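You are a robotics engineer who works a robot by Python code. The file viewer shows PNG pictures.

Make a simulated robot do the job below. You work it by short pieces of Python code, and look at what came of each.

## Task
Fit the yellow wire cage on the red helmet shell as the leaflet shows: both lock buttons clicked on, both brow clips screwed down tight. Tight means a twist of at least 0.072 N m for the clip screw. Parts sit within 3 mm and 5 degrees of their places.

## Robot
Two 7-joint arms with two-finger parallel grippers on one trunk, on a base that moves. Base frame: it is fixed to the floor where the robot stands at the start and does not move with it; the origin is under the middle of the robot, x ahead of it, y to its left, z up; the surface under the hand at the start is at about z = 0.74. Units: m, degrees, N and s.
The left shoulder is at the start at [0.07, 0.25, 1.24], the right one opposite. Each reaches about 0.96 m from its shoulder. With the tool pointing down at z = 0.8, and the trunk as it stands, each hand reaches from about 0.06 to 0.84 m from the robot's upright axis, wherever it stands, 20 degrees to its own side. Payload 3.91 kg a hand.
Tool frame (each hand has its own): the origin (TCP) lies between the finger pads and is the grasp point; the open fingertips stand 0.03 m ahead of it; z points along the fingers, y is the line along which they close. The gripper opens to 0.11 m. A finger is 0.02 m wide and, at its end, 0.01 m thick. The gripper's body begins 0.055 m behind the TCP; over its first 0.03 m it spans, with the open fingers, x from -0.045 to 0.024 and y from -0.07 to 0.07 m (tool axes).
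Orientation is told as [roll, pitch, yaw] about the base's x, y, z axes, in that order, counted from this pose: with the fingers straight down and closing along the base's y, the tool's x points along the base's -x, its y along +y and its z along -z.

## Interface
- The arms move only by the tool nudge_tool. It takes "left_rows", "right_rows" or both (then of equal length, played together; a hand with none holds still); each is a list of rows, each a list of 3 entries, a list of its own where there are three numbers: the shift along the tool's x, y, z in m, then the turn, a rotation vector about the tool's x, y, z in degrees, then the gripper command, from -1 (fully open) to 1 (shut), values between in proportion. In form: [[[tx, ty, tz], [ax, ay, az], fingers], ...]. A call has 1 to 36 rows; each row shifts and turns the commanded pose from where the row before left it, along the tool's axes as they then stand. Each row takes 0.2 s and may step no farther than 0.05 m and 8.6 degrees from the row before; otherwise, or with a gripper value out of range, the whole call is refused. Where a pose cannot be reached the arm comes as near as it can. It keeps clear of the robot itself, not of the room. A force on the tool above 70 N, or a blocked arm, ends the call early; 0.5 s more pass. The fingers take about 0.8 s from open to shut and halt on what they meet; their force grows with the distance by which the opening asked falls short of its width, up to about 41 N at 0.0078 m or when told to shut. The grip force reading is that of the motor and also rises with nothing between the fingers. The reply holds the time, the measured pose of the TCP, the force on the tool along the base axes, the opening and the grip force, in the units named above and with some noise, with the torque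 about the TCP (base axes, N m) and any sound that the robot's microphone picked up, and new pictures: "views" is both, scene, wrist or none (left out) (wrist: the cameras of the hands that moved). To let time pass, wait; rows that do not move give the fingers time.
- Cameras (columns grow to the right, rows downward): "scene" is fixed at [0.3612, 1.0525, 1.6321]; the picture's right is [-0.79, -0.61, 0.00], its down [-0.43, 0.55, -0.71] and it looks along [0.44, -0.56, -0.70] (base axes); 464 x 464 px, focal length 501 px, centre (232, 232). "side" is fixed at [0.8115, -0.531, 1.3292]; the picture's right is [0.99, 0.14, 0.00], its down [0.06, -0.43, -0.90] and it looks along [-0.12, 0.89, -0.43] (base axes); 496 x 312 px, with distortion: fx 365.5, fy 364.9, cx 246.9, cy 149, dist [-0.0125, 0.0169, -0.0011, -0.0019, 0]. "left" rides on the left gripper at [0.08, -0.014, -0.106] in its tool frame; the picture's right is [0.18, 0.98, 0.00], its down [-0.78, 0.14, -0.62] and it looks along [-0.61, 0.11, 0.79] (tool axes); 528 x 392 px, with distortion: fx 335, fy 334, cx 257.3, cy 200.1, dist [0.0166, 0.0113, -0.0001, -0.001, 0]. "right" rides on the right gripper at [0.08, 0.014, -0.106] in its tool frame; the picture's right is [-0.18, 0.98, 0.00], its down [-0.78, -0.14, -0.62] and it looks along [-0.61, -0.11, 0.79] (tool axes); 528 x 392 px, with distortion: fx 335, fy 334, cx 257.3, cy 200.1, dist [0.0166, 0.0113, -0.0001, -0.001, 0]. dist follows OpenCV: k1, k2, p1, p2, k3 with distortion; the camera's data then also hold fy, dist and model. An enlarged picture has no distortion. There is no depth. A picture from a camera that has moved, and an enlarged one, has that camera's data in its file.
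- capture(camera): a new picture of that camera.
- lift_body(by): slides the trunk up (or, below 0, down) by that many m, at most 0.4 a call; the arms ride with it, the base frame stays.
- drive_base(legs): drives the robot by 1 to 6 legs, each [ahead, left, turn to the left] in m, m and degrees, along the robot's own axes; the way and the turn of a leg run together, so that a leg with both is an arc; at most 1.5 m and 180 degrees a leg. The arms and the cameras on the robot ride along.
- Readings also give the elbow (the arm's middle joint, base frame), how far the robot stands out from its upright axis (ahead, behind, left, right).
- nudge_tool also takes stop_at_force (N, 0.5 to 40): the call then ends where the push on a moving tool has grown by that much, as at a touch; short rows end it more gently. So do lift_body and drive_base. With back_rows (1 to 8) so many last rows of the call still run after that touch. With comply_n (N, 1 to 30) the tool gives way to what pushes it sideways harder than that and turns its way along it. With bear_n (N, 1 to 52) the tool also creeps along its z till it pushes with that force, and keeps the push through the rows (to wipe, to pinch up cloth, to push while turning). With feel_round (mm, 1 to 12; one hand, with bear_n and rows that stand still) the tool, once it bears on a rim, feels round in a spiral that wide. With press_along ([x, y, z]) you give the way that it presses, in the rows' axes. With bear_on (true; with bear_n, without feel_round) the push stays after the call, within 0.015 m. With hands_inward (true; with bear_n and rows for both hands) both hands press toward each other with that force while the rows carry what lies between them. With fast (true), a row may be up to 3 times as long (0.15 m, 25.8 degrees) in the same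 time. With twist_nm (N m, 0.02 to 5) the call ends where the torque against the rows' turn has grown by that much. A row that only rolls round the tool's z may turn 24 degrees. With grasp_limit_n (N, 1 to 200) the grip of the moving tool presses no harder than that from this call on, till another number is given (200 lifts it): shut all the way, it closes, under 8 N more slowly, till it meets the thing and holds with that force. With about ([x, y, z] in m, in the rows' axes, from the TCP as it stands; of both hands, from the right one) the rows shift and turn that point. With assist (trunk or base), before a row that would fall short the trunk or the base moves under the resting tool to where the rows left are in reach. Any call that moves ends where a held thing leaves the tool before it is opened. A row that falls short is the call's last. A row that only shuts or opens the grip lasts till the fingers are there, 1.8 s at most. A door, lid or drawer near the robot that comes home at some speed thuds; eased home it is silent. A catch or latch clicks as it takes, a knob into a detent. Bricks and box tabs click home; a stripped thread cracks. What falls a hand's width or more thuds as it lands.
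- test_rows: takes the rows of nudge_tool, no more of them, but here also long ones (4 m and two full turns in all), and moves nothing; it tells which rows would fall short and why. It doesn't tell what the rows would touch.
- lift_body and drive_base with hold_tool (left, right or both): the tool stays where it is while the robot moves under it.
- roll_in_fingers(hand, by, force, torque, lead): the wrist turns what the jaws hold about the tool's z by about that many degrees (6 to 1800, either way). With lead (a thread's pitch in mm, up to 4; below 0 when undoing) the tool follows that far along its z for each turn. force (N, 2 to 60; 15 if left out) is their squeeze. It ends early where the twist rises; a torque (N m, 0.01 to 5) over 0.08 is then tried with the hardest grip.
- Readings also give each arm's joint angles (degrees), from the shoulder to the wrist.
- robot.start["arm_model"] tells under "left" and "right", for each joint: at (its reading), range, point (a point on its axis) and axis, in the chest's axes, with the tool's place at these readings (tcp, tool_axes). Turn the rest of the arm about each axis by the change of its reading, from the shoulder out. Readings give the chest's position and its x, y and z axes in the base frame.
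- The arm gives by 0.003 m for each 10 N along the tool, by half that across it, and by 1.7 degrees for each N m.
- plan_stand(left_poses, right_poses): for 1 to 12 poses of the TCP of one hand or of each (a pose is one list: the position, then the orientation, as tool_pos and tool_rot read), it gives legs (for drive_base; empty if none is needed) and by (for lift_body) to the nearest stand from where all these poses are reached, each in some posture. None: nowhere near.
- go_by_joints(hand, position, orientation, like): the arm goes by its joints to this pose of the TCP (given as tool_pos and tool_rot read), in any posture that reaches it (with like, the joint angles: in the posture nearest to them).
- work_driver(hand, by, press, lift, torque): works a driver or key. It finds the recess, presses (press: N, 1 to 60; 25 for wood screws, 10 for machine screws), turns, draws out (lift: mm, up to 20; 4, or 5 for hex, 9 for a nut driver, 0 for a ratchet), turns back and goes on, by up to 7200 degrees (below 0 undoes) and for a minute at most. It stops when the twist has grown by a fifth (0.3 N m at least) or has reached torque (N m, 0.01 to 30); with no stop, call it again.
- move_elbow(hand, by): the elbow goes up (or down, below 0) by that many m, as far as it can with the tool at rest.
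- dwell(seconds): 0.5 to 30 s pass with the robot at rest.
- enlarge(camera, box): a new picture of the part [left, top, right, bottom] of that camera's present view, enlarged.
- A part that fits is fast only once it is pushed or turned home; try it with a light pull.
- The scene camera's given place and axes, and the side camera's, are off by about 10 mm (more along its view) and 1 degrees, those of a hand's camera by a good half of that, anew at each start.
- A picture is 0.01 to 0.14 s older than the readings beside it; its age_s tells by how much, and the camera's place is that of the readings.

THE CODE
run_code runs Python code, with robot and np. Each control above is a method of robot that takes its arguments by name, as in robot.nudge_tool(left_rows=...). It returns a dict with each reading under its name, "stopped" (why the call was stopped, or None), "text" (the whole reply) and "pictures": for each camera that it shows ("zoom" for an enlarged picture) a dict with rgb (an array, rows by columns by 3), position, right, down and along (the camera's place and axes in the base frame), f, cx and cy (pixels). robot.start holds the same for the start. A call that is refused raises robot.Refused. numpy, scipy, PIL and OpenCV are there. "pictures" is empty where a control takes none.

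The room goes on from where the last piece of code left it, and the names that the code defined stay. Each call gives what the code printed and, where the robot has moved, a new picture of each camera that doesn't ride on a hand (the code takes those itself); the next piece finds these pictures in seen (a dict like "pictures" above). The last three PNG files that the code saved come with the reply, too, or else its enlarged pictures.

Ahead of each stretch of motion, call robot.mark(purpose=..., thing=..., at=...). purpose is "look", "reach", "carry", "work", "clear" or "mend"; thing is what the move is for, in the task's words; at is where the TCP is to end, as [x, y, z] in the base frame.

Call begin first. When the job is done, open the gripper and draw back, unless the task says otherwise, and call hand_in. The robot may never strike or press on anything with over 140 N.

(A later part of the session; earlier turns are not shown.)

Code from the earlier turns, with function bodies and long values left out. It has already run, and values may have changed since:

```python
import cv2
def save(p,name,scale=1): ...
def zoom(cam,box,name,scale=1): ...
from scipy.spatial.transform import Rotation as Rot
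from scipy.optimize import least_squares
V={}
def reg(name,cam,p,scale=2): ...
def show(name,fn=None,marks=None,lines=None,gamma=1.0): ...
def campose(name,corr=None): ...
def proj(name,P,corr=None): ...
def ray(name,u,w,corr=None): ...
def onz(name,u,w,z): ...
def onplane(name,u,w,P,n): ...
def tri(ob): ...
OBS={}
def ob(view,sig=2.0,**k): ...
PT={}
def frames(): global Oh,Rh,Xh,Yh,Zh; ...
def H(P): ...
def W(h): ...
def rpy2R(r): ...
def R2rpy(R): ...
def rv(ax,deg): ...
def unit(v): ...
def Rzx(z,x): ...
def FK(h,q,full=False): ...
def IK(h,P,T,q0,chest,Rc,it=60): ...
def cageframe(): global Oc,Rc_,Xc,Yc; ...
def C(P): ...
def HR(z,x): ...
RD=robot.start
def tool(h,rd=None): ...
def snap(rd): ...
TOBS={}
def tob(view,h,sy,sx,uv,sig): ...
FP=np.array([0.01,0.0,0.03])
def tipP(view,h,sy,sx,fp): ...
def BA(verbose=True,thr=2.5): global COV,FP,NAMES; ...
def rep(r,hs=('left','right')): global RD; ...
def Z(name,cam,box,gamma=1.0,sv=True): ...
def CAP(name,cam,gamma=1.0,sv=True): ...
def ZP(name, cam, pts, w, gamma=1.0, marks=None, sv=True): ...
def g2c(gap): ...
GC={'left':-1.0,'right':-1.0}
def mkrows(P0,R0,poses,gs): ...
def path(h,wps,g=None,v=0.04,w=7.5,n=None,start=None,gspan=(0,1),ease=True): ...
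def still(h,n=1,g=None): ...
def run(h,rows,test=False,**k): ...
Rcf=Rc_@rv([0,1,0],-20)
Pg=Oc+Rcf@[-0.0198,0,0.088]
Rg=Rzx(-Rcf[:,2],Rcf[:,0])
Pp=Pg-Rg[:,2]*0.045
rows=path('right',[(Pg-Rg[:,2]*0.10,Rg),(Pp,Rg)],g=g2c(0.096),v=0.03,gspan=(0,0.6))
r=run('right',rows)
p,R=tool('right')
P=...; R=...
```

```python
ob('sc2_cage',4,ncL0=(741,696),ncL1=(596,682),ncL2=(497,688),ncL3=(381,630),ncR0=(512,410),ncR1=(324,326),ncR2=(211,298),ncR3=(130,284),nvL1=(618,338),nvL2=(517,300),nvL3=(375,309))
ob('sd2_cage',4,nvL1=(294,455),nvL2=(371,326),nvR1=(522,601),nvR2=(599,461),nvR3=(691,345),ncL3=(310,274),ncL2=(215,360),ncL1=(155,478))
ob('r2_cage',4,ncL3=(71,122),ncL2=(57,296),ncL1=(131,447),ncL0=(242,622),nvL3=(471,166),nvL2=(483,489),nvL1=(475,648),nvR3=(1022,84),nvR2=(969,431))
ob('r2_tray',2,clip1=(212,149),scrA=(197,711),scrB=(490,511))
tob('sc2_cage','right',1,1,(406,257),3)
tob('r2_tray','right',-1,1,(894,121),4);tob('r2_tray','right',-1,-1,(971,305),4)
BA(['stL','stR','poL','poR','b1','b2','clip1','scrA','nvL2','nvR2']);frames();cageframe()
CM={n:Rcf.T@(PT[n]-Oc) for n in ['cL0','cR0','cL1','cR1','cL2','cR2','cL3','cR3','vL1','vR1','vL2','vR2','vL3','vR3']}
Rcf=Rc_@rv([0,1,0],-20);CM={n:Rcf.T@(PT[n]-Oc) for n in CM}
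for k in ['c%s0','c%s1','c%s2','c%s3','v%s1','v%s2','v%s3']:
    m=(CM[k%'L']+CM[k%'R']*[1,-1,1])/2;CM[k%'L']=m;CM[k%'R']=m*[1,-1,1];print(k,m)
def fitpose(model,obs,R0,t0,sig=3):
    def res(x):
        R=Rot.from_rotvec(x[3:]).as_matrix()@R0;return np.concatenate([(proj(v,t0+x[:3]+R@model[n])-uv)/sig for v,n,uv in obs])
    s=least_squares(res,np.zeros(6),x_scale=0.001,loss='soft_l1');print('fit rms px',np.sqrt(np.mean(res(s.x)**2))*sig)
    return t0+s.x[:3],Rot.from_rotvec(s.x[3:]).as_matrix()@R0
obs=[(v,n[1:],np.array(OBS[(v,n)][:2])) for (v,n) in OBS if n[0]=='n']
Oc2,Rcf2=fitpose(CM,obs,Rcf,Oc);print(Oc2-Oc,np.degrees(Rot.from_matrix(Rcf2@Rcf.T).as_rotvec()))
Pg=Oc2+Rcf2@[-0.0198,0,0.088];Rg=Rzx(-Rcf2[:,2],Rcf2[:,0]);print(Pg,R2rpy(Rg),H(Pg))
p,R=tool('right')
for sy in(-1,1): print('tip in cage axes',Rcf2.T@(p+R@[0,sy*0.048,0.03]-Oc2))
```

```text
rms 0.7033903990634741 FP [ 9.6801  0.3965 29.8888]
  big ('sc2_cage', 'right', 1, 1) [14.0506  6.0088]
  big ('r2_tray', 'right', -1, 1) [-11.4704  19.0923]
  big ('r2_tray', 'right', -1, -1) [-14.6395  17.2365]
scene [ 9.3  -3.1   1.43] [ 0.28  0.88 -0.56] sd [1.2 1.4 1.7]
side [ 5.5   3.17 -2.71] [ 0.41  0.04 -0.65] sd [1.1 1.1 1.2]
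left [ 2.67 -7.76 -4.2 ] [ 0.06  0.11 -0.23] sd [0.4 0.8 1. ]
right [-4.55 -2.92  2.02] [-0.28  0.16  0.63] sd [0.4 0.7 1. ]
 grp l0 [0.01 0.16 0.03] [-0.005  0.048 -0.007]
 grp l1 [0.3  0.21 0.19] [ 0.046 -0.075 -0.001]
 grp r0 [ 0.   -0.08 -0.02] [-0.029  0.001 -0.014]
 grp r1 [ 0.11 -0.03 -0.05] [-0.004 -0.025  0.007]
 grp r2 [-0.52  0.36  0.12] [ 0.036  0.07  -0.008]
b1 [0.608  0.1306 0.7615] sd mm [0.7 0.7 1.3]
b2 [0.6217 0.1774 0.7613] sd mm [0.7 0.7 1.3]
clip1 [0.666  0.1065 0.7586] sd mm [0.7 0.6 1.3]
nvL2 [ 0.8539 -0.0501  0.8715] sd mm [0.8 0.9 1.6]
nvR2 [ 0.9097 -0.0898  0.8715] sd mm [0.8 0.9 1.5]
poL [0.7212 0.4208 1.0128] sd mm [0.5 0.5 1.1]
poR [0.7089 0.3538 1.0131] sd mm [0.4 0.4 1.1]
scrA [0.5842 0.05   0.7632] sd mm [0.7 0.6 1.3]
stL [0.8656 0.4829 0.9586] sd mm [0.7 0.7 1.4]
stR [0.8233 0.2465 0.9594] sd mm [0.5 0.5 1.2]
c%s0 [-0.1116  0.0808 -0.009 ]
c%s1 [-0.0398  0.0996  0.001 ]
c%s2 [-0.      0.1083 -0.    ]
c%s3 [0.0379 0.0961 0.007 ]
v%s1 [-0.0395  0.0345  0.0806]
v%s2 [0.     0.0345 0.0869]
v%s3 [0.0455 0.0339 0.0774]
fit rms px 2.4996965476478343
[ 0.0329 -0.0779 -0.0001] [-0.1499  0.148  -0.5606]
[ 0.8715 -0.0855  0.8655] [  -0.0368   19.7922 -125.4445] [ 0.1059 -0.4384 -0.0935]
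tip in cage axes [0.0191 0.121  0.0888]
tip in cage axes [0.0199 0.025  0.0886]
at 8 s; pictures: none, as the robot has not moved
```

```python
for v,h in [('l0_tray','left'),('l1_st','left'),('r0_tray','right'),('r1_st','right'),('r2_full','right'),('r2_cage','right'),('r2_tray','right')]:
    p,R,g=V[v]['hands'][h];print(v,R.T@(V[v]['pos']-p),(V[v]['R']@R).ravel())
```

```text
l0_tray [ 0.0795 -0.0145 -0.1054] [ 0.1782  0.984  -0.0016 -0.7753  0.1394 -0.616  -0.6059  0.111   0.7877]
l1_st [ 0.0801 -0.0149 -0.1058] [ 0.1768  0.9842 -0.0001 -0.7757  0.1393 -0.6156 -0.6059  0.1089  0.7881]
r0_tray [ 0.0791  0.013  -0.1052] [-0.1792  0.9838 -0.0008 -0.7742 -0.1415 -0.6169 -0.607  -0.1099  0.7871]
r1_st [ 0.0789  0.0125 -0.1052] [-0.1762  0.9844  0.0008 -0.7757 -0.1383 -0.6157 -0.606  -0.1091  0.7879]
r2_full [ 0.0813  0.0156 -0.1057] [-0.175   0.9846  0.0023 -0.7753 -0.1364 -0.6167 -0.6069 -0.1097  0.7872]
r2_cage [ 0.0813  0.0156 -0.1057] [-0.175   0.9846  0.0023 -0.7753 -0.1364 -0.6167 -0.6069 -0.1097  0.7872]
r2_tray [ 0.0813  0.0156 -0.1057] [-0.175   0.9846  0.0023 -0.7753 -0.1364 -0.6167 -0.6069 -0.1097  0.7872]
at 8 s; pictures: none, as the robot has not moved
```

```python
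def nomcam(h):
    s=-1 if h=='left' else 1;a=np.radians(10.2)*s;t=np.radians(38.0)
    rad=np.array([np.cos(a),np.sin(a),0]);right=np.array([-np.sin(a),np.cos(a),0]);al=-rad*np.sin(t)+np.array([0,0,np.cos(t)])
    return np.array([0.0797,0.0143*s,-0.1056]),np.array([right,np.cross(al,right),al])
print(nomcam('left'))
def cam2tool(h,pos,Rc):
    c,N=nomcam(h);R=Rc.T@N;return pos-R@c,R
def tool(h,rd=None):
    p=robot.capture(camera=h)['pictures'][h];Rc=np.array([p['right'],p['down'],p['along']]);U,_,Vt=np.linalg.svd(Rc)
    return cam2tool(h,np.array(p['position']),U@Vt)
HP={}
def updHP():
    for h in ['left','right']: HP[h]=(*tool(h),RD[h+'_finger_gap'])
def snap(rd): return dict(HP)
updHP()
h0={h:(*cam2tool(h,V[v]['pos'],V[v]['R']),0.11) for h,v in [('left','l0_tray'),('right','r0_tray')]}
h1={h:(*cam2tool(h,V[v]['pos'],V[v]['R']),0.11) for h,v in [('left','l1_st'),('right','r1_st')]}
for n in V:
    pre=n.split('_')[0]
    V[n]['hands']=dict(HP) if pre in('r2','sc2','sd2') else h1 if pre in('l1','r1') else h0
print(h0['left'][0],h0['right'][0],R2rpy(h0['left'][1]),R2rpy(h0['right'][1]))
print('left then/now',h1['left'][0],HP['left'][0])
print('right now',HP['right'][0],R2rpy(HP['right'][1]))
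# where the rows should have led from the picture-given start pose
P,R=h1['right'][:2]
for rw in rows: P=P+R@rw[0];R=R@Rot.from_rotvec(np.radians(rw[1])).as_matrix()
print('commanded',P,R2rpy(R))
def rep(r,hs=('left','right')):
    global RD
    RD=r;updHP()
    print('t',r['clock'],'stopped',r['stopped'])
    for h in hs: print(h,'H',H(HP[h][0]),'read',H(r[h+'_tool_pos']),'rot',R2rpy(HP[h][1]).round(2),'\n  F_H',(Rh.T@np.array(r[h+'_force'])).round(2),'F_tool',(HP[h][1].T@np.array(r[h+'_force'])).round(2),'M_tool',(HP[h][1].T@np.array(r[h+'_ft_torque'])).round(3),'gap',r[h+'_finger_gap'],'grip',r[h+'_grip_force'],'q',r[h+'_joint angles'])
    known=['clock','left_tool','right_tool','left_f','right_f','left_grip','right_grip','left_j','right_j','left_el','right_el','trunk travel','robot x','stands out','chest']
    for l in r['text'].split('\n'):
        if not any(l.startswith(k) for k in known) or 'mean' in l: print('  >',l)
BA(['stL','stR','poL','poR','b1','b2','clip1','scrA','nvL2','nvR2']);frames()
Oc2,Rcf2=fitpose(CM,obs,Rcf,Oc)
Pg=Oc2+Rcf2@[-0.0198,0,0.088];Rg=Rzx(-Rcf2[:,2],Rcf2[:,0]);print(Pg,R2rpy(Rg),H(Pg))
```

```text
(array([ 0.0797, -0.0143, -0.1056]), array([[ 0.1771,  0.9842,  0.    ],
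       [-0.7756,  0.1395, -0.6157],
       [-0.6059,  0.109 ,  0.788 ]]))
[0.5323 0.3596 1.2019] [ 0.5707 -0.0978  1.1853] [-0.004   0.0916  0.0669] [-0.0688  0.004  -0.1205]
left then/now [0.8042 0.6224 1.2015] [0.8045 0.6203 1.2014]
right now [ 0.8292 -0.0213  0.9084] [  -0.097    19.9462 -124.7705]
commanded [ 0.8296 -0.022   0.9083] [   0.0186   19.9562 -124.8421]
rms 0.5161688514256636 FP [ 9.7059  0.7512 29.9038]
scene [ 8.23 -3.45  2.03] [ 0.29  0.83 -0.59] sd [1.2 1.3 1.7]
side [ 5.81  4.82 -1.95] [ 0.31  0.06 -0.72] sd [1.1 1.1 1.2]
left [ 2.74 -7.67 -4.73] [ 0.09  0.09 -0.26] sd [0.4 0.7 1. ]
right [-5.84 -2.09  2.23] [-0.37  0.09  0.53] sd [0.3 0.7 1. ]
 grp l0 [-0.11  0.01  0.23] [-0.009  0.06  -0.026]
 grp l1 [0.26 0.24 0.19] [ 0.044 -0.064  0.002]
 grp r0 [ 0.11 -0.2   0.03] [-0.05  -0.021 -0.001]
 grp r1 [ 0.23 -0.11 -0.18] [-0.014 -0.048  0.024]
 grp r2 [-0.14  0.29 -0.06] [0.045 0.046 0.013]
b1 [0.6079 0.1308 0.7617] sd mm [0.6 0.6 1.3]
b2 [0.6215 0.1776 0.7615] sd mm [0.6 0.6 1.3]
clip1 [0.6658 0.1066 0.7587] sd mm [0.6 0.6 1.2]
nvL2 [ 0.8532 -0.0503  0.8714] sd mm [0.7 0.8 1.5]
nvR2 [ 0.9091 -0.0902  0.8712] sd mm [0.8 0.9 1.5]
poL [0.7213 0.4208 1.0128] sd mm [0.5 0.5 1.1]
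poR [0.7091 0.3537 1.0131] sd mm [0.4 0.4 1.1]
scrA [0.584  0.0501 0.7632] sd mm [0.6 0.6 1.3]
stL [0.8656 0.4829 0.9588] sd mm [0.7 0.7 1.4]
stR [0.8234 0.2462 0.9593] sd mm [0.5 0.5 1.1]
fit rms px 2.0937053039843825
[ 0.8706 -0.0855  0.8653] [  -0.006    19.9088 -125.4562] [ 0.1046 -0.4385 -0.0937]
at 8 s; pictures: none, as the robot has not moved
```

```python
Z('l2_st','left',[88,70,184,141],sv=False)
def shift(a,b,uv,hw=40):
    A=cv2.cvtColor(V[a]['rgb'],cv2.COLOR_RGB2GRAY);B=cv2.cvtColor(V[b]['rgb'],cv2.COLOR_RGB2GRAY);u,w=int(uv[0]/2),int(uv[1]/2)
    T=A[w-hw:w+hw,u-hw:u+hw];m=cv2.matchTemplate(B,T,cv2.TM_CCOEFF_NORMED);j,i=np.unravel_index(m.argmax(),m.shape)
    dx=(m[j,i-1]-m[j,i+1])/(2*(m[j,i-1]-2*m[j,i]+m[j,i+1]));dy=(m[j-1,i]-m[j+1,i])/(2*(m[j-1,i]-2*m[j,i]+m[j+1,i]))
    return np.array([i+dx-(u-hw),j+dy-(w-hw)])*2
for n,uv in [('stL',(360,470)),('ps4',(841,239))]:
    print(n,'seen',shift('l1_st','l2_st',uv),'by stated poses',proj('l2_st',PT[n])-proj('l1_st',PT[n]),'res now',proj('l2_st',PT[n])-OBS[('l1_st',n)][:2]-shift('l1_st','l2_st',uv))
```

```text
stL seen [ 9.9725 -0.8319] by stated poses [21.6866 -2.6451] res now [20.1583  4.9029]
ps4 seen [ 5.2943 -0.6926] by stated poses [15.3825 -0.8269] res now [16.7699  5.0235]
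at 8 s; pictures: 080_zoom.png
```

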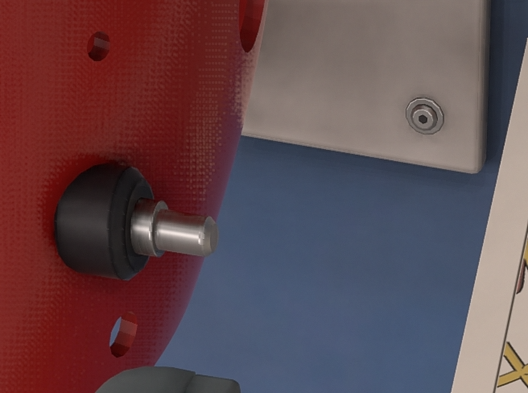

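```python
camtool=tool
def blend(a,b,k): return a[0]+k*(b[0]-a[0]),Rot.from_rotvec(k*Rot.from_matrix(b[1]@a[1].T).as_rotvec()).as_matrix()@a[1]
def meas(h): return blend(camtool(h),(np.array(RD[h+'_tool_pos']),rpy2R(RD[h+'_tool_rot'])),0.5)
CMD={h:meas(h) for h in ['left','right']}
def tool(h): return CMD[h]
def updHP():
    for h in ['left','right']: HP[h]=(*camtool(h),RD[h+'_finger_gap'])
def integ(pose,rows):
    P,R=pose
    for rw in rows: P=P+R@rw[0];R=R@Rot.from_rotvec(np.radians(rw[1])).as_matrix()
    return P,R
def after(h,rows,r,free):
    m=meas(h)
    if free and not r['stopped']:
        c=integ(CMD[h],rows);print('  meas-cmd mm (H)',(Rh.T@(m[0]-c[0])*1000).round(2),'deg',np.degrees(Rh.T@Rot.from_matrix(m[1]@c[1].T).as_rotvec()).round(2));CMD[h]=blend(c,m,0.35)
    else: CMD[h]=m
    print('  now',h,H(CMD[h][0]))
def run(h,rows,test=False,free=True,**k):
    if test:
        t=robot.test_rows(**{h+'_rows':rows});print(len(rows),'rows; test:',t['text']);return t
    r=robot.nudge_tool(**{h+'_rows':rows},**k);GC[h]=rows[-1][2];rep(r,(h,));after(h,rows,r,free and 'bear_n' not in k and 'comply_n' not in k);return r
GS=np.array([.0007,.0007,.0007,.0015,.0015,.0015])
for k in TOBS:
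    if V[k[0]]['cam'] in('scene','side'):
        v=V[k[0]];d=np.linalg.norm(tipP(*k,FP)-v['pos']);TOBS[k]=(*TOBS[k][:2],0.001*v['f']*v['s']/d)
BA(['stL','stR','poL','poR','b1','b2','clip1','scrA']);frames()
Oc2,Rcf2=fitpose(CM,obs,Rcf,Oc)
Pg=Oc2+Rcf2@[-0.0198,0,0.088];Rg=Rzx(-Rcf2[:,2],Rcf2[:,0]);print(Pg)
robot.mark(purpose='mend',thing='yellow wire cage',at=list(Pg))
p,R=tool('right')
rows=path('right',[(p-R[:,2]*0.016,R),(Pg-Rg[:,2]*0.06,Rg),(Pg-Rg[:,2]*0.038,Rg)],v=0.018)
r=run('right',rows)
CAP('r3_full','right',sv=False);show('r3_full',marks={n:Oc2+Rcf2@CM[n] for n in CM})
```

```text
rms 0.49867679548117017 FP [ 9.6603  0.6533 29.9151]
scene [ 8.47 -3.73  1.53] [ 0.31  0.84 -0.58] sd [1.5 1.5 2. ]
side [ 5.04  4.28 -2.01] [ 0.36  0.01 -0.71] sd [1.5 1.6 1.3]
left [ 2.78 -7.57 -4.47] [ 0.05  0.11 -0.26] sd [0.4 0.8 1.1]
right [-5.78 -2.13  2.53] [-0.37  0.11  0.54] sd [0.4 0.7 1.1]
 grp l0 [-0.3   0.07  0.33] [-0.007  0.053 -0.029]
 grp l1 [0.34 0.42 0.29] [ 0.039 -0.042  0.004]
 grp r0 [ 0.16 -0.37 -0.04] [-0.046 -0.019  0.005]
 grp r1 [ 0.29 -0.22 -0.28] [-0.014 -0.033  0.023]
 grp r2 [-0.17  0.45 -0.08] [0.039 0.033 0.012]
b1 [0.6078 0.1306 0.7615] sd mm [0.7 0.7 1.3]
b2 [0.6215 0.1774 0.7612] sd mm [0.7 0.7 1.3]
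clip1 [0.6657 0.1064 0.7585] sd mm [0.7 0.7 1.3]
poL [0.7213 0.4206 1.0126] sd mm [0.5 0.6 1.2]
poR [0.7091 0.3535 1.0129] sd mm [0.5 0.5 1.1]
scrA [0.5839 0.0499 0.763 ] sd mm [0.7 0.7 1.3]
stL [0.8658 0.4827 0.9584] sd mm [0.8 0.8 1.4]
stR [0.8233 0.2461 0.9591] sd mm [0.5 0.6 1.2]
fit rms px 2.0680292448225304
[ 0.8705 -0.0855  0.8651]
t 10.4 stopped None
right H [ 0.1001 -0.4497 -0.0571] read [ 0.0994 -0.4496 -0.0567] rot [  -0.05   19.95 -125.42] 
  F_H [-0.19 -0.64  0.  ] F_tool [-0.62  0.1  -0.23] M_tool [0.007 0.016 0.013] gap 0.0955 grip 0.1 q [69.1, 46.9, -78.7, 71.6, -88.2, 66.7, -44.4]
  > right joints allow a turn about the tool's z of: [210.0, -120.0]
  meas-cmd mm (H) [0.32 0.25 0.96] deg [0.09 0.05 0.16]
  now right [ 0.0995 -0.4498 -0.0575]
at 10 s; pictures: scene, side, r3_full.png
```

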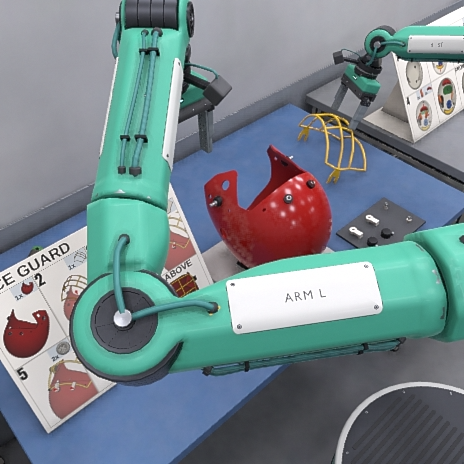

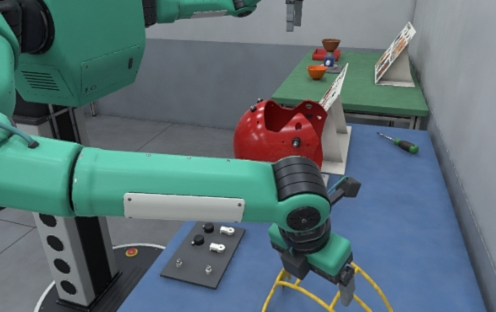

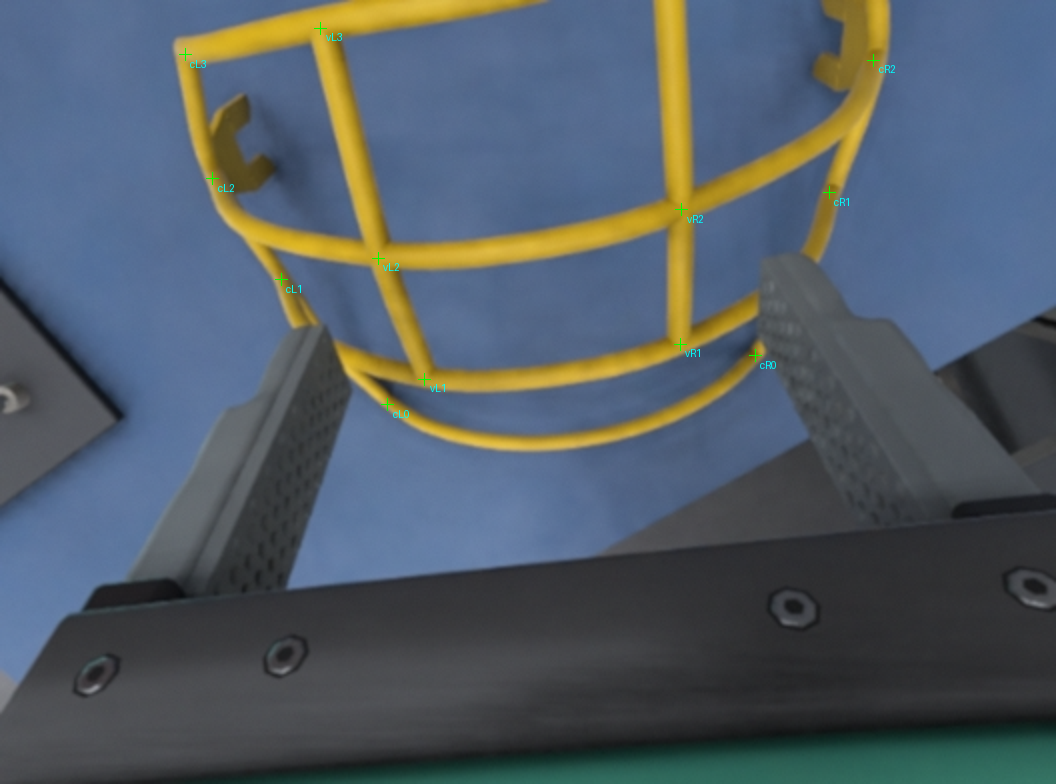

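```python
robot.mark(purpose='reach',thing='yellow wire cage',at=list(Pg))
rows=path('right',[(Pg,Rg)],v=0.012)
rows+=still('right',1)+still('right',1,1.0)
r=run('right',rows)
CAP('r4_full','right',sv=False);show('r4_full',marks={n:Oc2+Rcf2@CM[n] for n in CM})
```

```text
t 13.0 stopped None
right H [ 0.1046 -0.4388 -0.0924] read [ 0.1037 -0.4373 -0.0921] rot [  -0.07   19.95 -125.64] 
  F_H [1.01 0.59 0.3 ] F_tool [1.01 0.66 0.05] M_tool [0.254 0.096 0.114] gap 0.0738 grip 41.0 q [66.8, 44.1, -79.2, 68.4, -89.1, 63.9, -45.1]
  > left_mean force: [0.05, 0.04, -0.21]
  > right_mean force: [-0.13, -0.04, 0.12]
  > right joints allow a turn about the tool's z of: [210.0, -120.0]
  meas-cmd mm (H) [-0.84  0.13  1.34] deg [ 0.08  0.01 -0.16]
  now right [ 0.1047 -0.4381 -0.0931]
at 13 s; pictures: scene, side, r4_full.png
```

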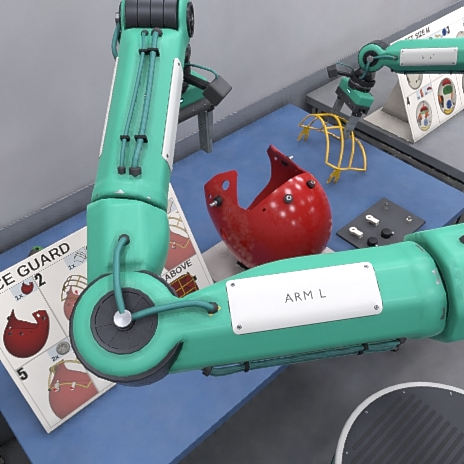

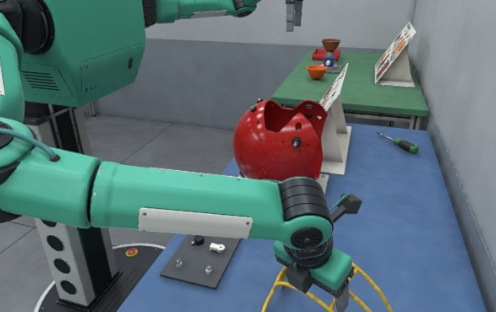

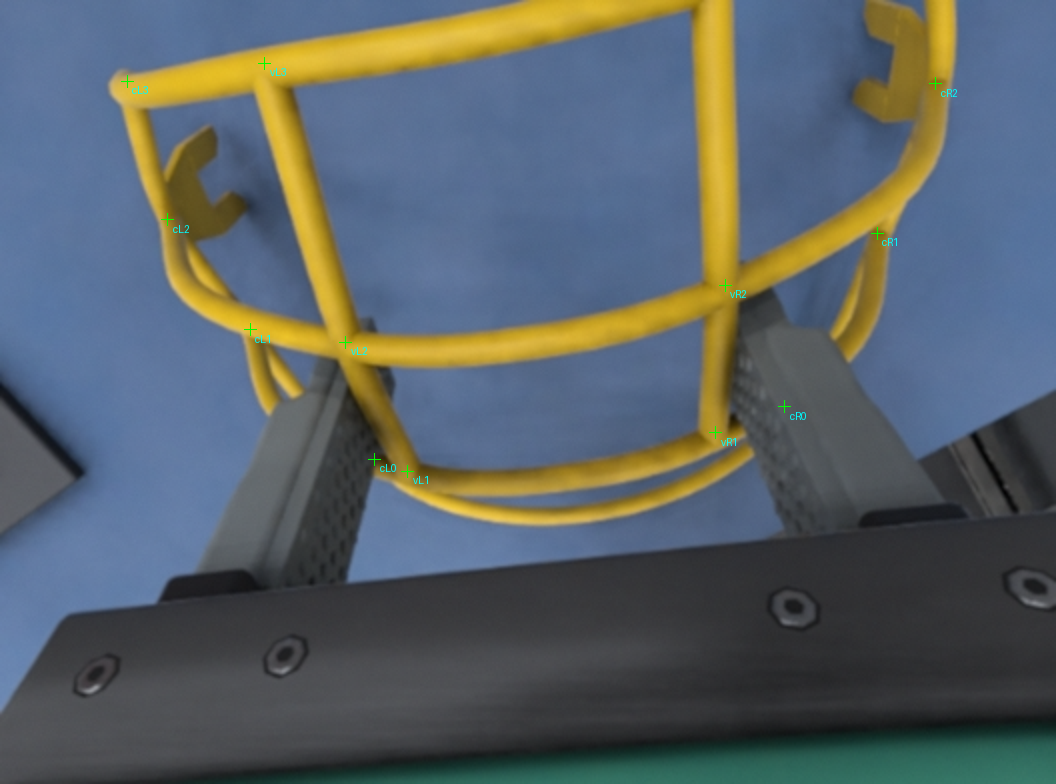

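```python
Rpl=HR([0,0,-1],[1,0,0]);p,R=tool('right')
def slerp(A,B,t): return A@Rot.from_rotvec(t*Rot.from_matrix(A.T@B).as_rotvec()).as_matrix()
wps=[(p+[0,0,0.05],R),(W([0.06,-0.36,0.14]),slerp(R,Rpl,0.55)),(W([0.01,-0.24,0.232]),Rpl),(W([-0.02,-0.03,0.236]),Rpl),(W([-0.0198,0,0.205]),Rpl),(W([-0.0198,0,0.16]),Rpl)]
rows=path('right',wps,v=0.028,w=6)
t=run('right',rows,test=True)
if 'every row' in t['text']:
    robot.mark(purpose='carry',thing='yellow wire cage',at=list(W([-0.0198,0,0.1196])))
    r=run('right',rows)
    CAP('r5_full','right')
```

```text
28 rows; test: every row is in reach
t 19.6 stopped None
right H [-0.0186  0.0022  0.1589] read [-0.0199  0.0026  0.1595] rot [ -0.1   -0.02 169.97] 
  F_H [ 0.39  0.07 -3.9 ] F_tool [ 0.4  -0.06  3.9 ] M_tool [-0.005  0.031 -0.01 ] gap 0.0738 grip 40.9 q [96.2, 1.0, -87.6, 74.4, -84.8, 93.8, 73.7]
  > right joints allow a turn about the tool's z of: [100.0, -240.0]
  meas-cmd mm (H) [ 0.51  2.43 -0.82] deg [0.1  0.06 0.15]
  now right [-0.0196  0.0009  0.1597]
at 20 s; pictures: scene, side, r5_full.png
```

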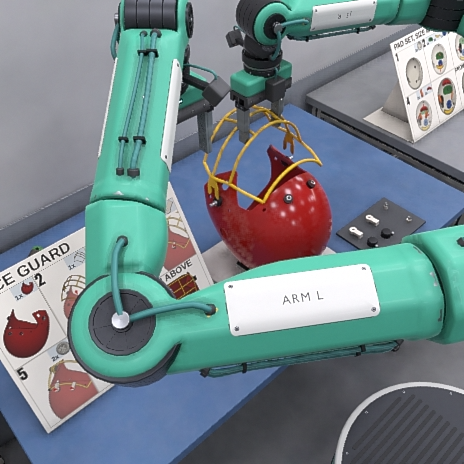

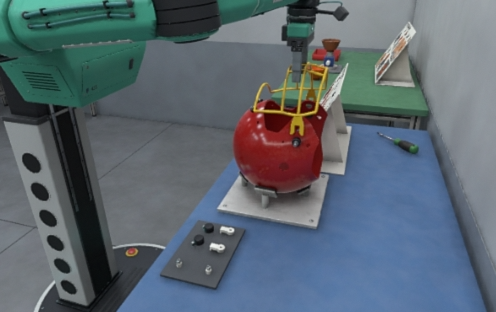

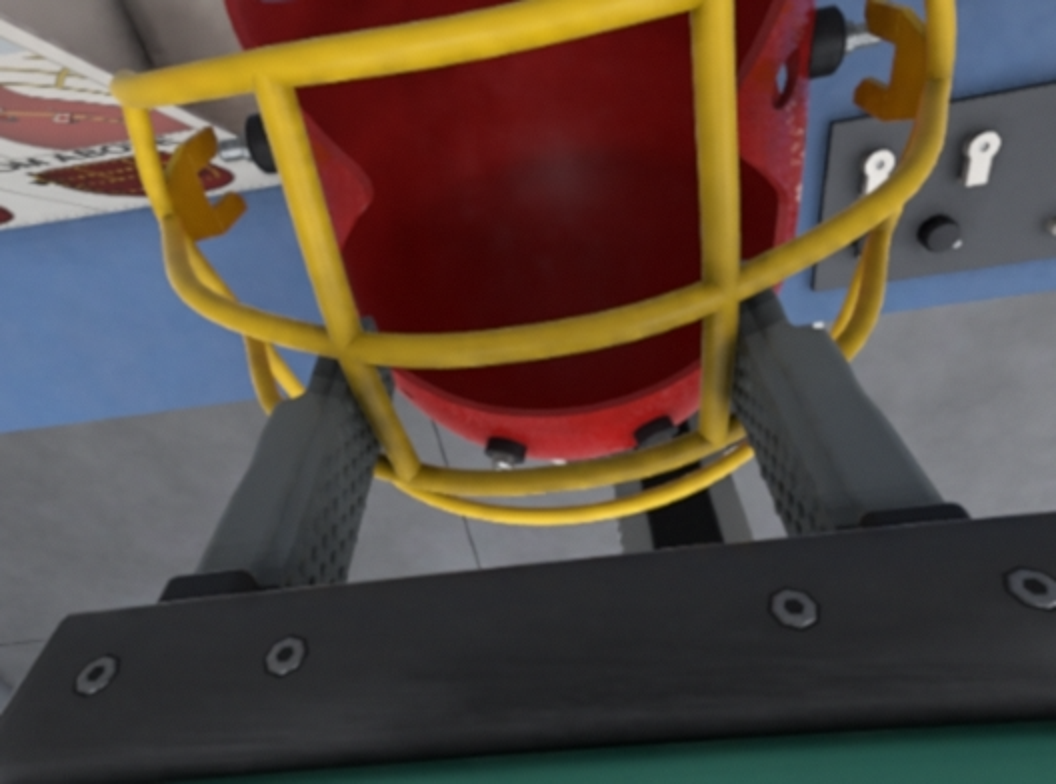

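```python
ZP('l5_st','left',[W([0,0.11,0.025])],120);ZP('sd5_st','side',[W([0,-0.11,0.025])],80);ZP('sc5_st','scene',[W([0,0.11,0.025])],66)
```

```text
at 20 s; pictures: l5_st.png, sd5_st.png, sc5_st.png
```

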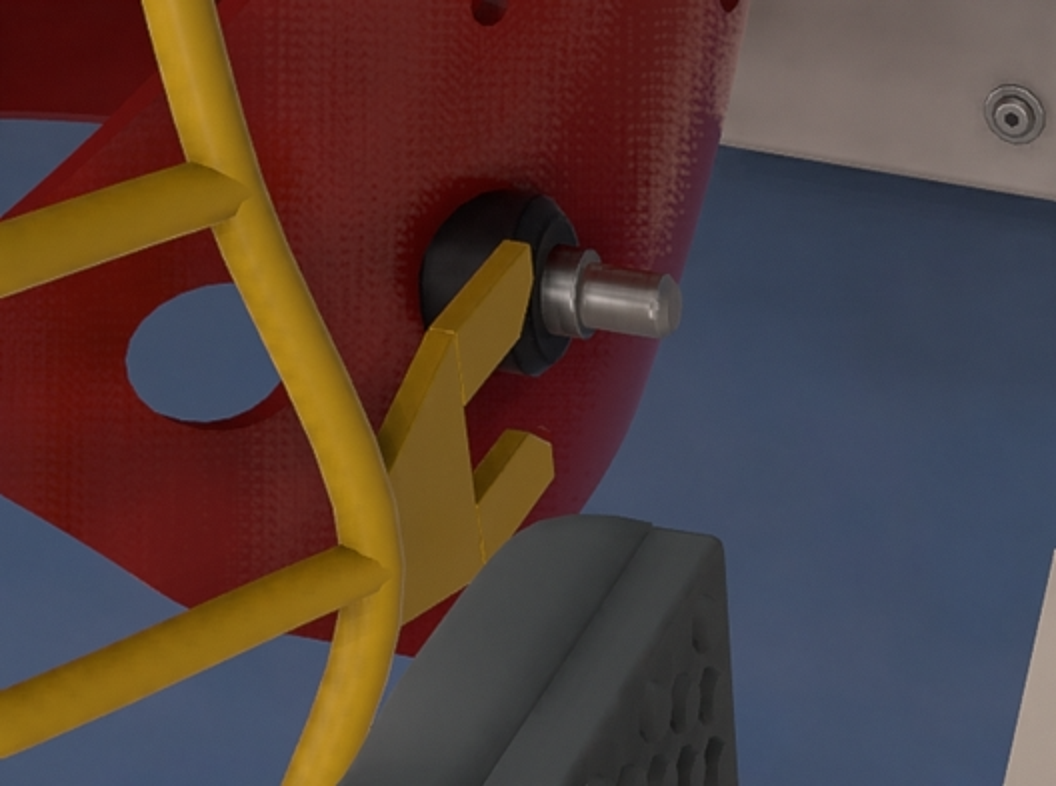

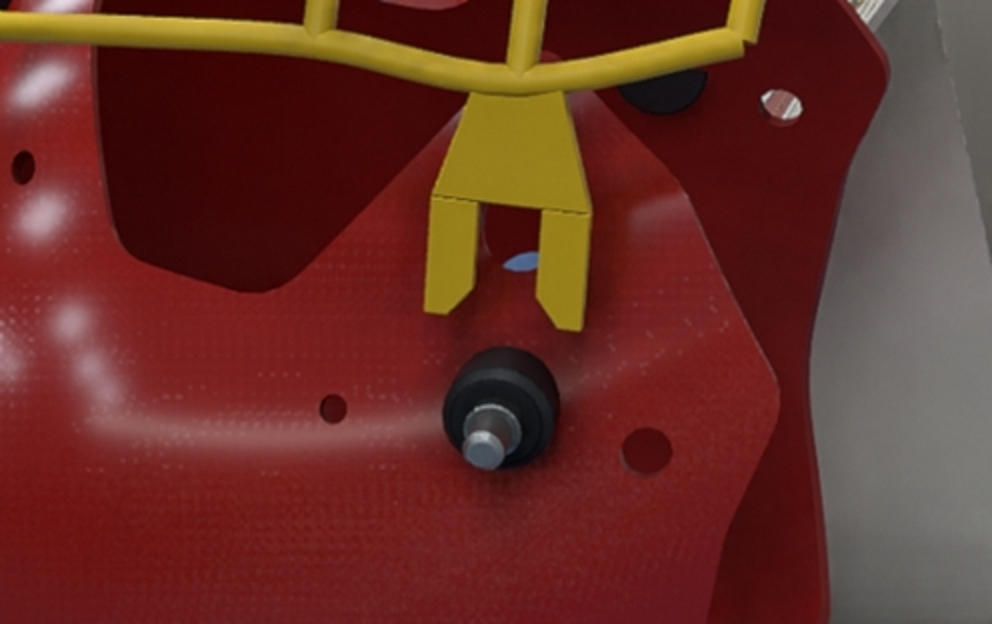

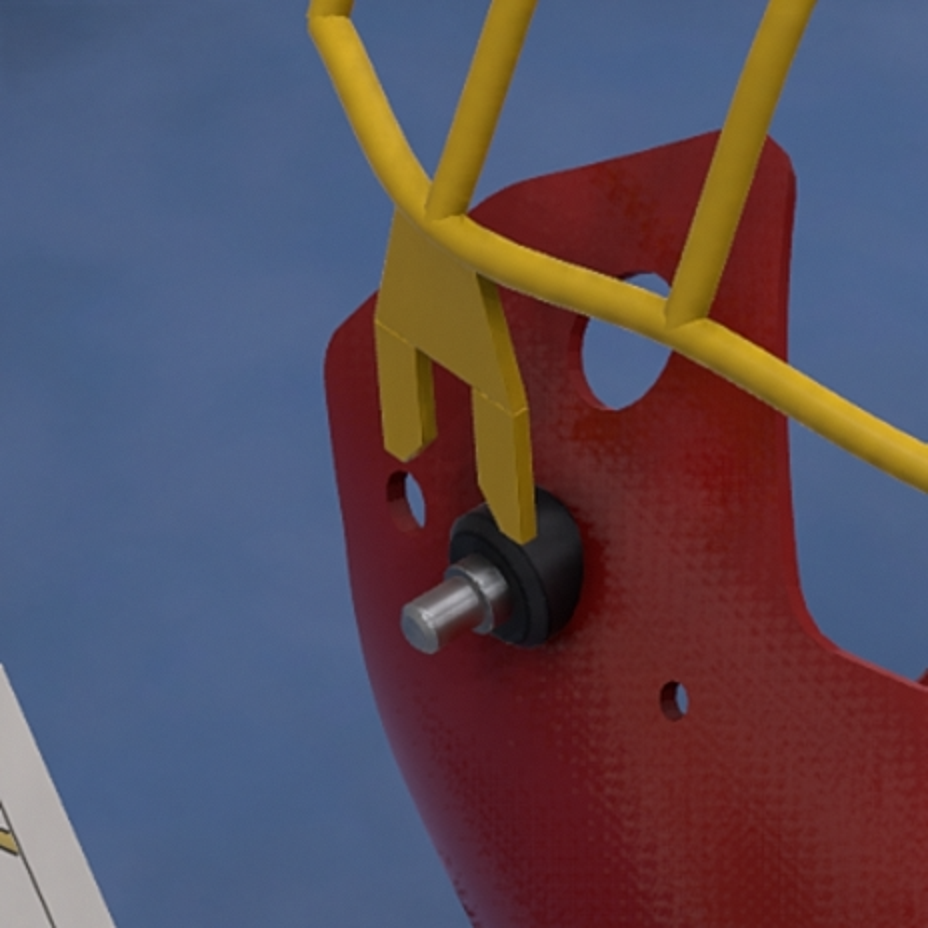

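```python
Z('r5_L','right',[50,35,170,124],gamma=0.7);Z('r5_R','right',[385,0,485,74],gamma=0.7);Z('sc5_R','scene',[255,108,335,188])
```

```text
at 20 s; pictures: r5_L.png, r5_R.png, sc5_R.png
```

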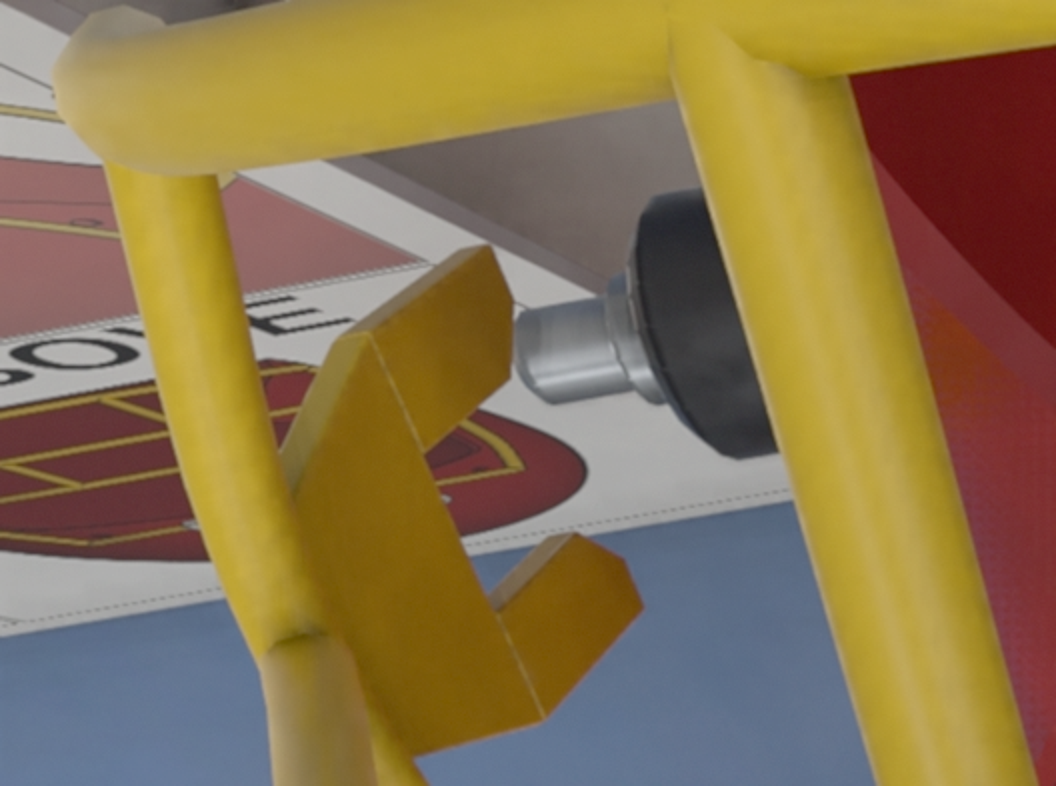

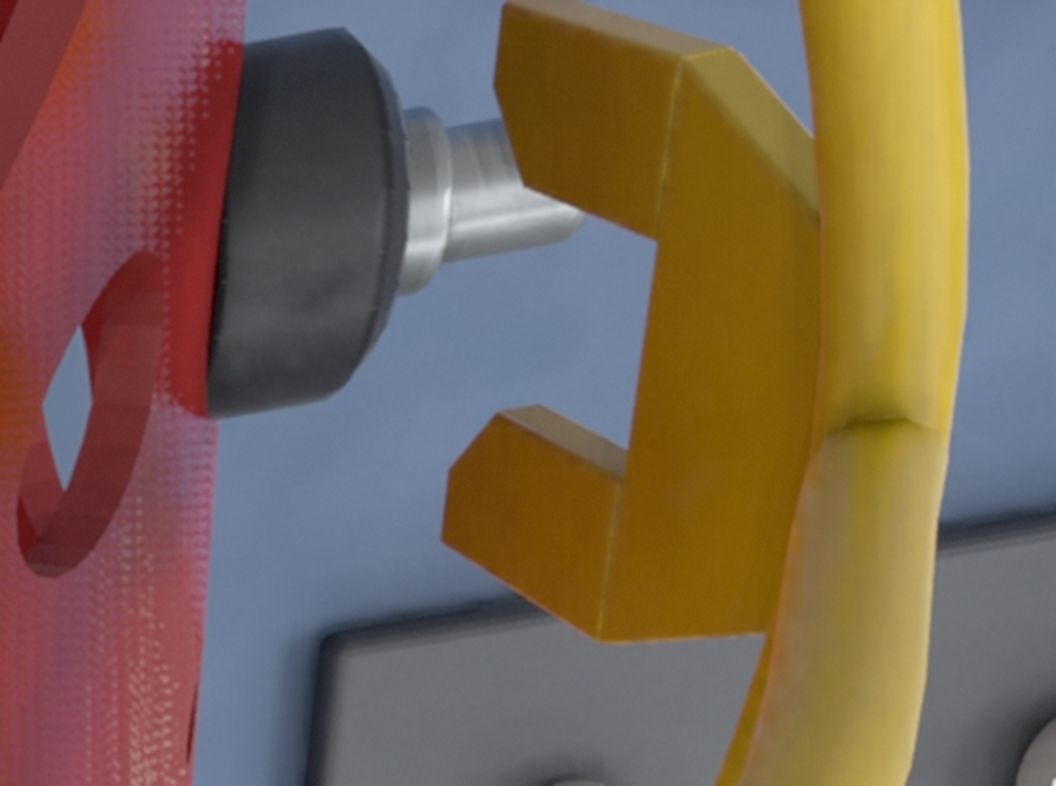

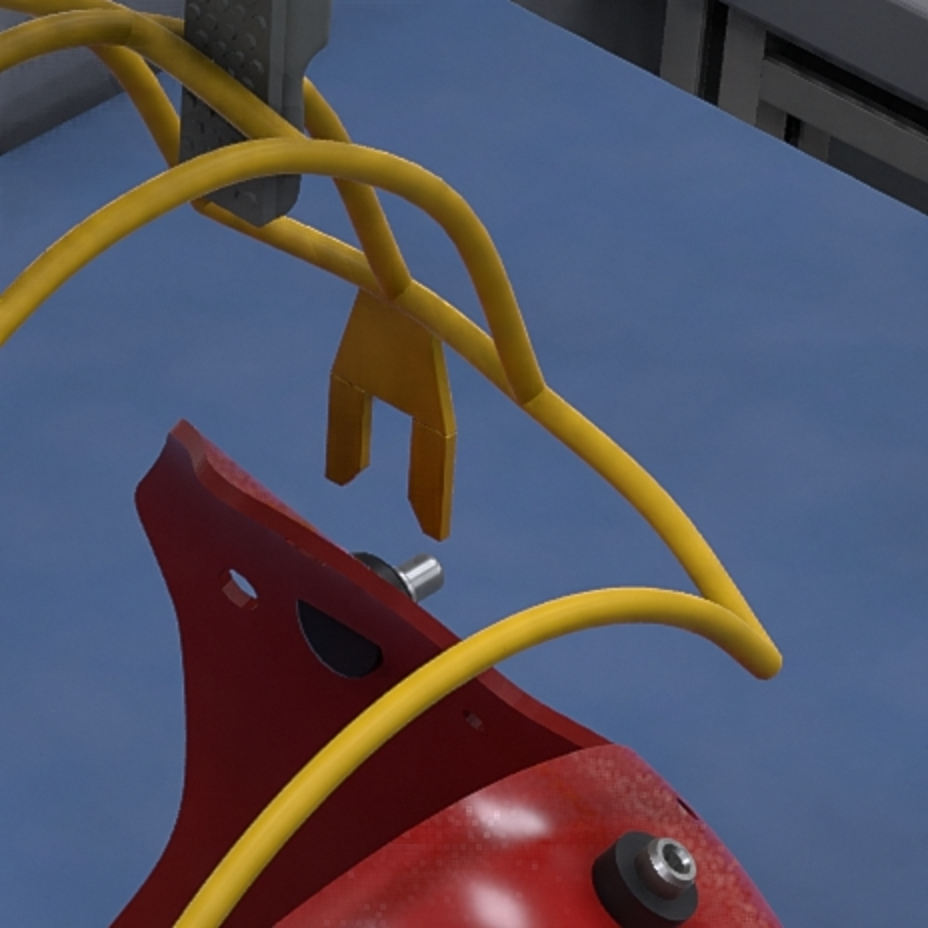

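```python
def anchor(view,P,uv):
    # shift this view's camera so that known point P falls on pixel uv
    p,d=ray(view,*uv);e=(P-p)-d*((P-p)@d);V[view]['pos']=V[view]['pos']+e;print(view,'anchored by mm',(Rh.T@e*1000).round(2))
anchor('l5_st',PT['stL'],(675,306));anchor('sc5_st',PT['stL'],(416,633));anchor('sd5_st',PT['stR'],(482,455));anchor('sc5_R',PT['stR'],(435,571));anchor('r5_L',PT['stL'],(529,357));anchor('r5_R',W([0,-0.1098,0.0003]),(428,200))
for nm,a,b in [('L slot brow outer',(464,405),(471,389)),('L slot chin outer',(478,503),(416,347)),('L out brow outer',(455,333),(515,414)),('L tip brow outer',(530,244),(522,543))]:
    print(nm,H(tri([('l5_st',*a),('sc5_st',*b)]))*1000)
for nm,a,b in [('L out brow inner',(543,720),(528,407))]:
    print(nm,H(tri([('r5_L',*a),('sc5_st',*b)]))*1000,H(tri([('r5_L',*a),('sc5_st',*b),('l5_st',429,328)]))*1000)
for nm,a,b in [('R slot brow inner',(621,484),(411,415)),('R slot chin inner',(657,240),(361,391)),('R out brow inner',(600,640),(447,438)),('R tip brow inner',(442,540),(439,542))]:
    print(nm,H(tri([('r5_R',*a),('sc5_R',*b)]))*1000)
for uv in [(479,202),(541,209),(432,195),(591,213),(424,311),(583,331)]: print('side',H(onplane('sd5_st',*uv,W([0,-0.1085,0]),Yh))*1000)
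print('shoulder, boss face',H(onplane('l5_st',586,293,Oh,Zh))*1000,H(onplane('l5_st',556,290,Oh,Zh))*1000)
```

```text
l5_st anchored by mm [1.08 0.41 0.4 ]
sc5_st anchored by mm [ 0.12  0.23 -0.06]
sd5_st anchored by mm [0.14 0.05 0.06]
sc5_R anchored by mm [0.34 0.08 0.21]
r5_L anchored by mm [-0.7  -0.12  0.11]
r5_R anchored by mm [-0.69  0.64 -0.09]
L slot brow outer [ -5.2975 111.2338  43.3131]
L slot chin outer [  6.041  111.8753  44.3927]
L out brow outer [-14.8141 111.5657  44.8183]
L tip brow outer [-15.3901 111.78    21.6167]
L out brow inner [-15.3265 109.3941  45.082 ] [-15.3036 109.1853  45.2197]
R slot brow inner [  -5.3414 -103.4495   47.2394]
R slot chin inner [   7.0378 -103.3911   46.5703]
R out brow inner [ -14.1038 -103.9914   46.3314]
R tip brow inner [ -14.4032 -103.9285   23.0193]
side [  -4.9969 -108.5      46.7438]
side [   6.6898 -108.5      46.6596]
side [ -13.93   -108.5      47.1486]
side [  16.0314 -108.5      46.9197]
side [ -14.4727 -108.5      23.3687]
side [  15.8853 -108.5      22.9629]
shoulder, boss face [  0.0206 109.5952   0.    ] [  0.2704 105.983    0.    ]
at 20 s; pictures: none, as the robot has not moved
```

```python
p,R=tool('right');piv=W([0.0007,0.00275,0.035]);dR=rv(Xh,0.62)
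p1=piv+dR@(p-piv)+Rh@[-0.0006,-0.00275,0];R1=dR@R
rows=path('right',[(p1+[0,0,-0.008],R1)],n=2)
st=(p1+[0,0,-0.008],R1)
rows+=path('right',[(p1+[0,0,-0.034],R1)],n=6,start=st,ease=False)
rows+=path('right',[(p1+[0,0,-0.0425],R1)],n=5,start=(p1+[0,0,-0.034],R1),ease=False)
z0=H(p1)[2]
r=run('right',rows,free=False,stop_at_force=5);print('down',z0-H(tool('right')[0])[2])
ZP('l6_st','left',[W([0,0.11,0.01])],110);ZP('sd6_st','side',[W([-0.06,-0.08,0.03])],110);ZP('sc6_st','scene',[W([-0.06,0.05,0.03])],130)
```

```text
t 22.6 stopped None
right H [-0.0205 -0.0026  0.1212] read [-0.0222 -0.0016  0.1191] rot [ -0.58   0.4  169.67] 
  F_H [0.75 2.06 0.7 ] F_tool [ 0.75 -2.07 -0.67] M_tool [-0.178  0.083 -0.042] gap 0.0738 grip 40.7 q [93.3, 2.2, -89.6, 76.7, -87.4, 90.4, 74.9]
  > right joints allow a turn about the tool's z of: [100.0, -240.0]
  now right [-0.0213 -0.0021  0.1201]
down 0.03957840598405338
at 23 s; pictures: scene, side, l6_st.png, sd6_st.png, sc6_st.png
```

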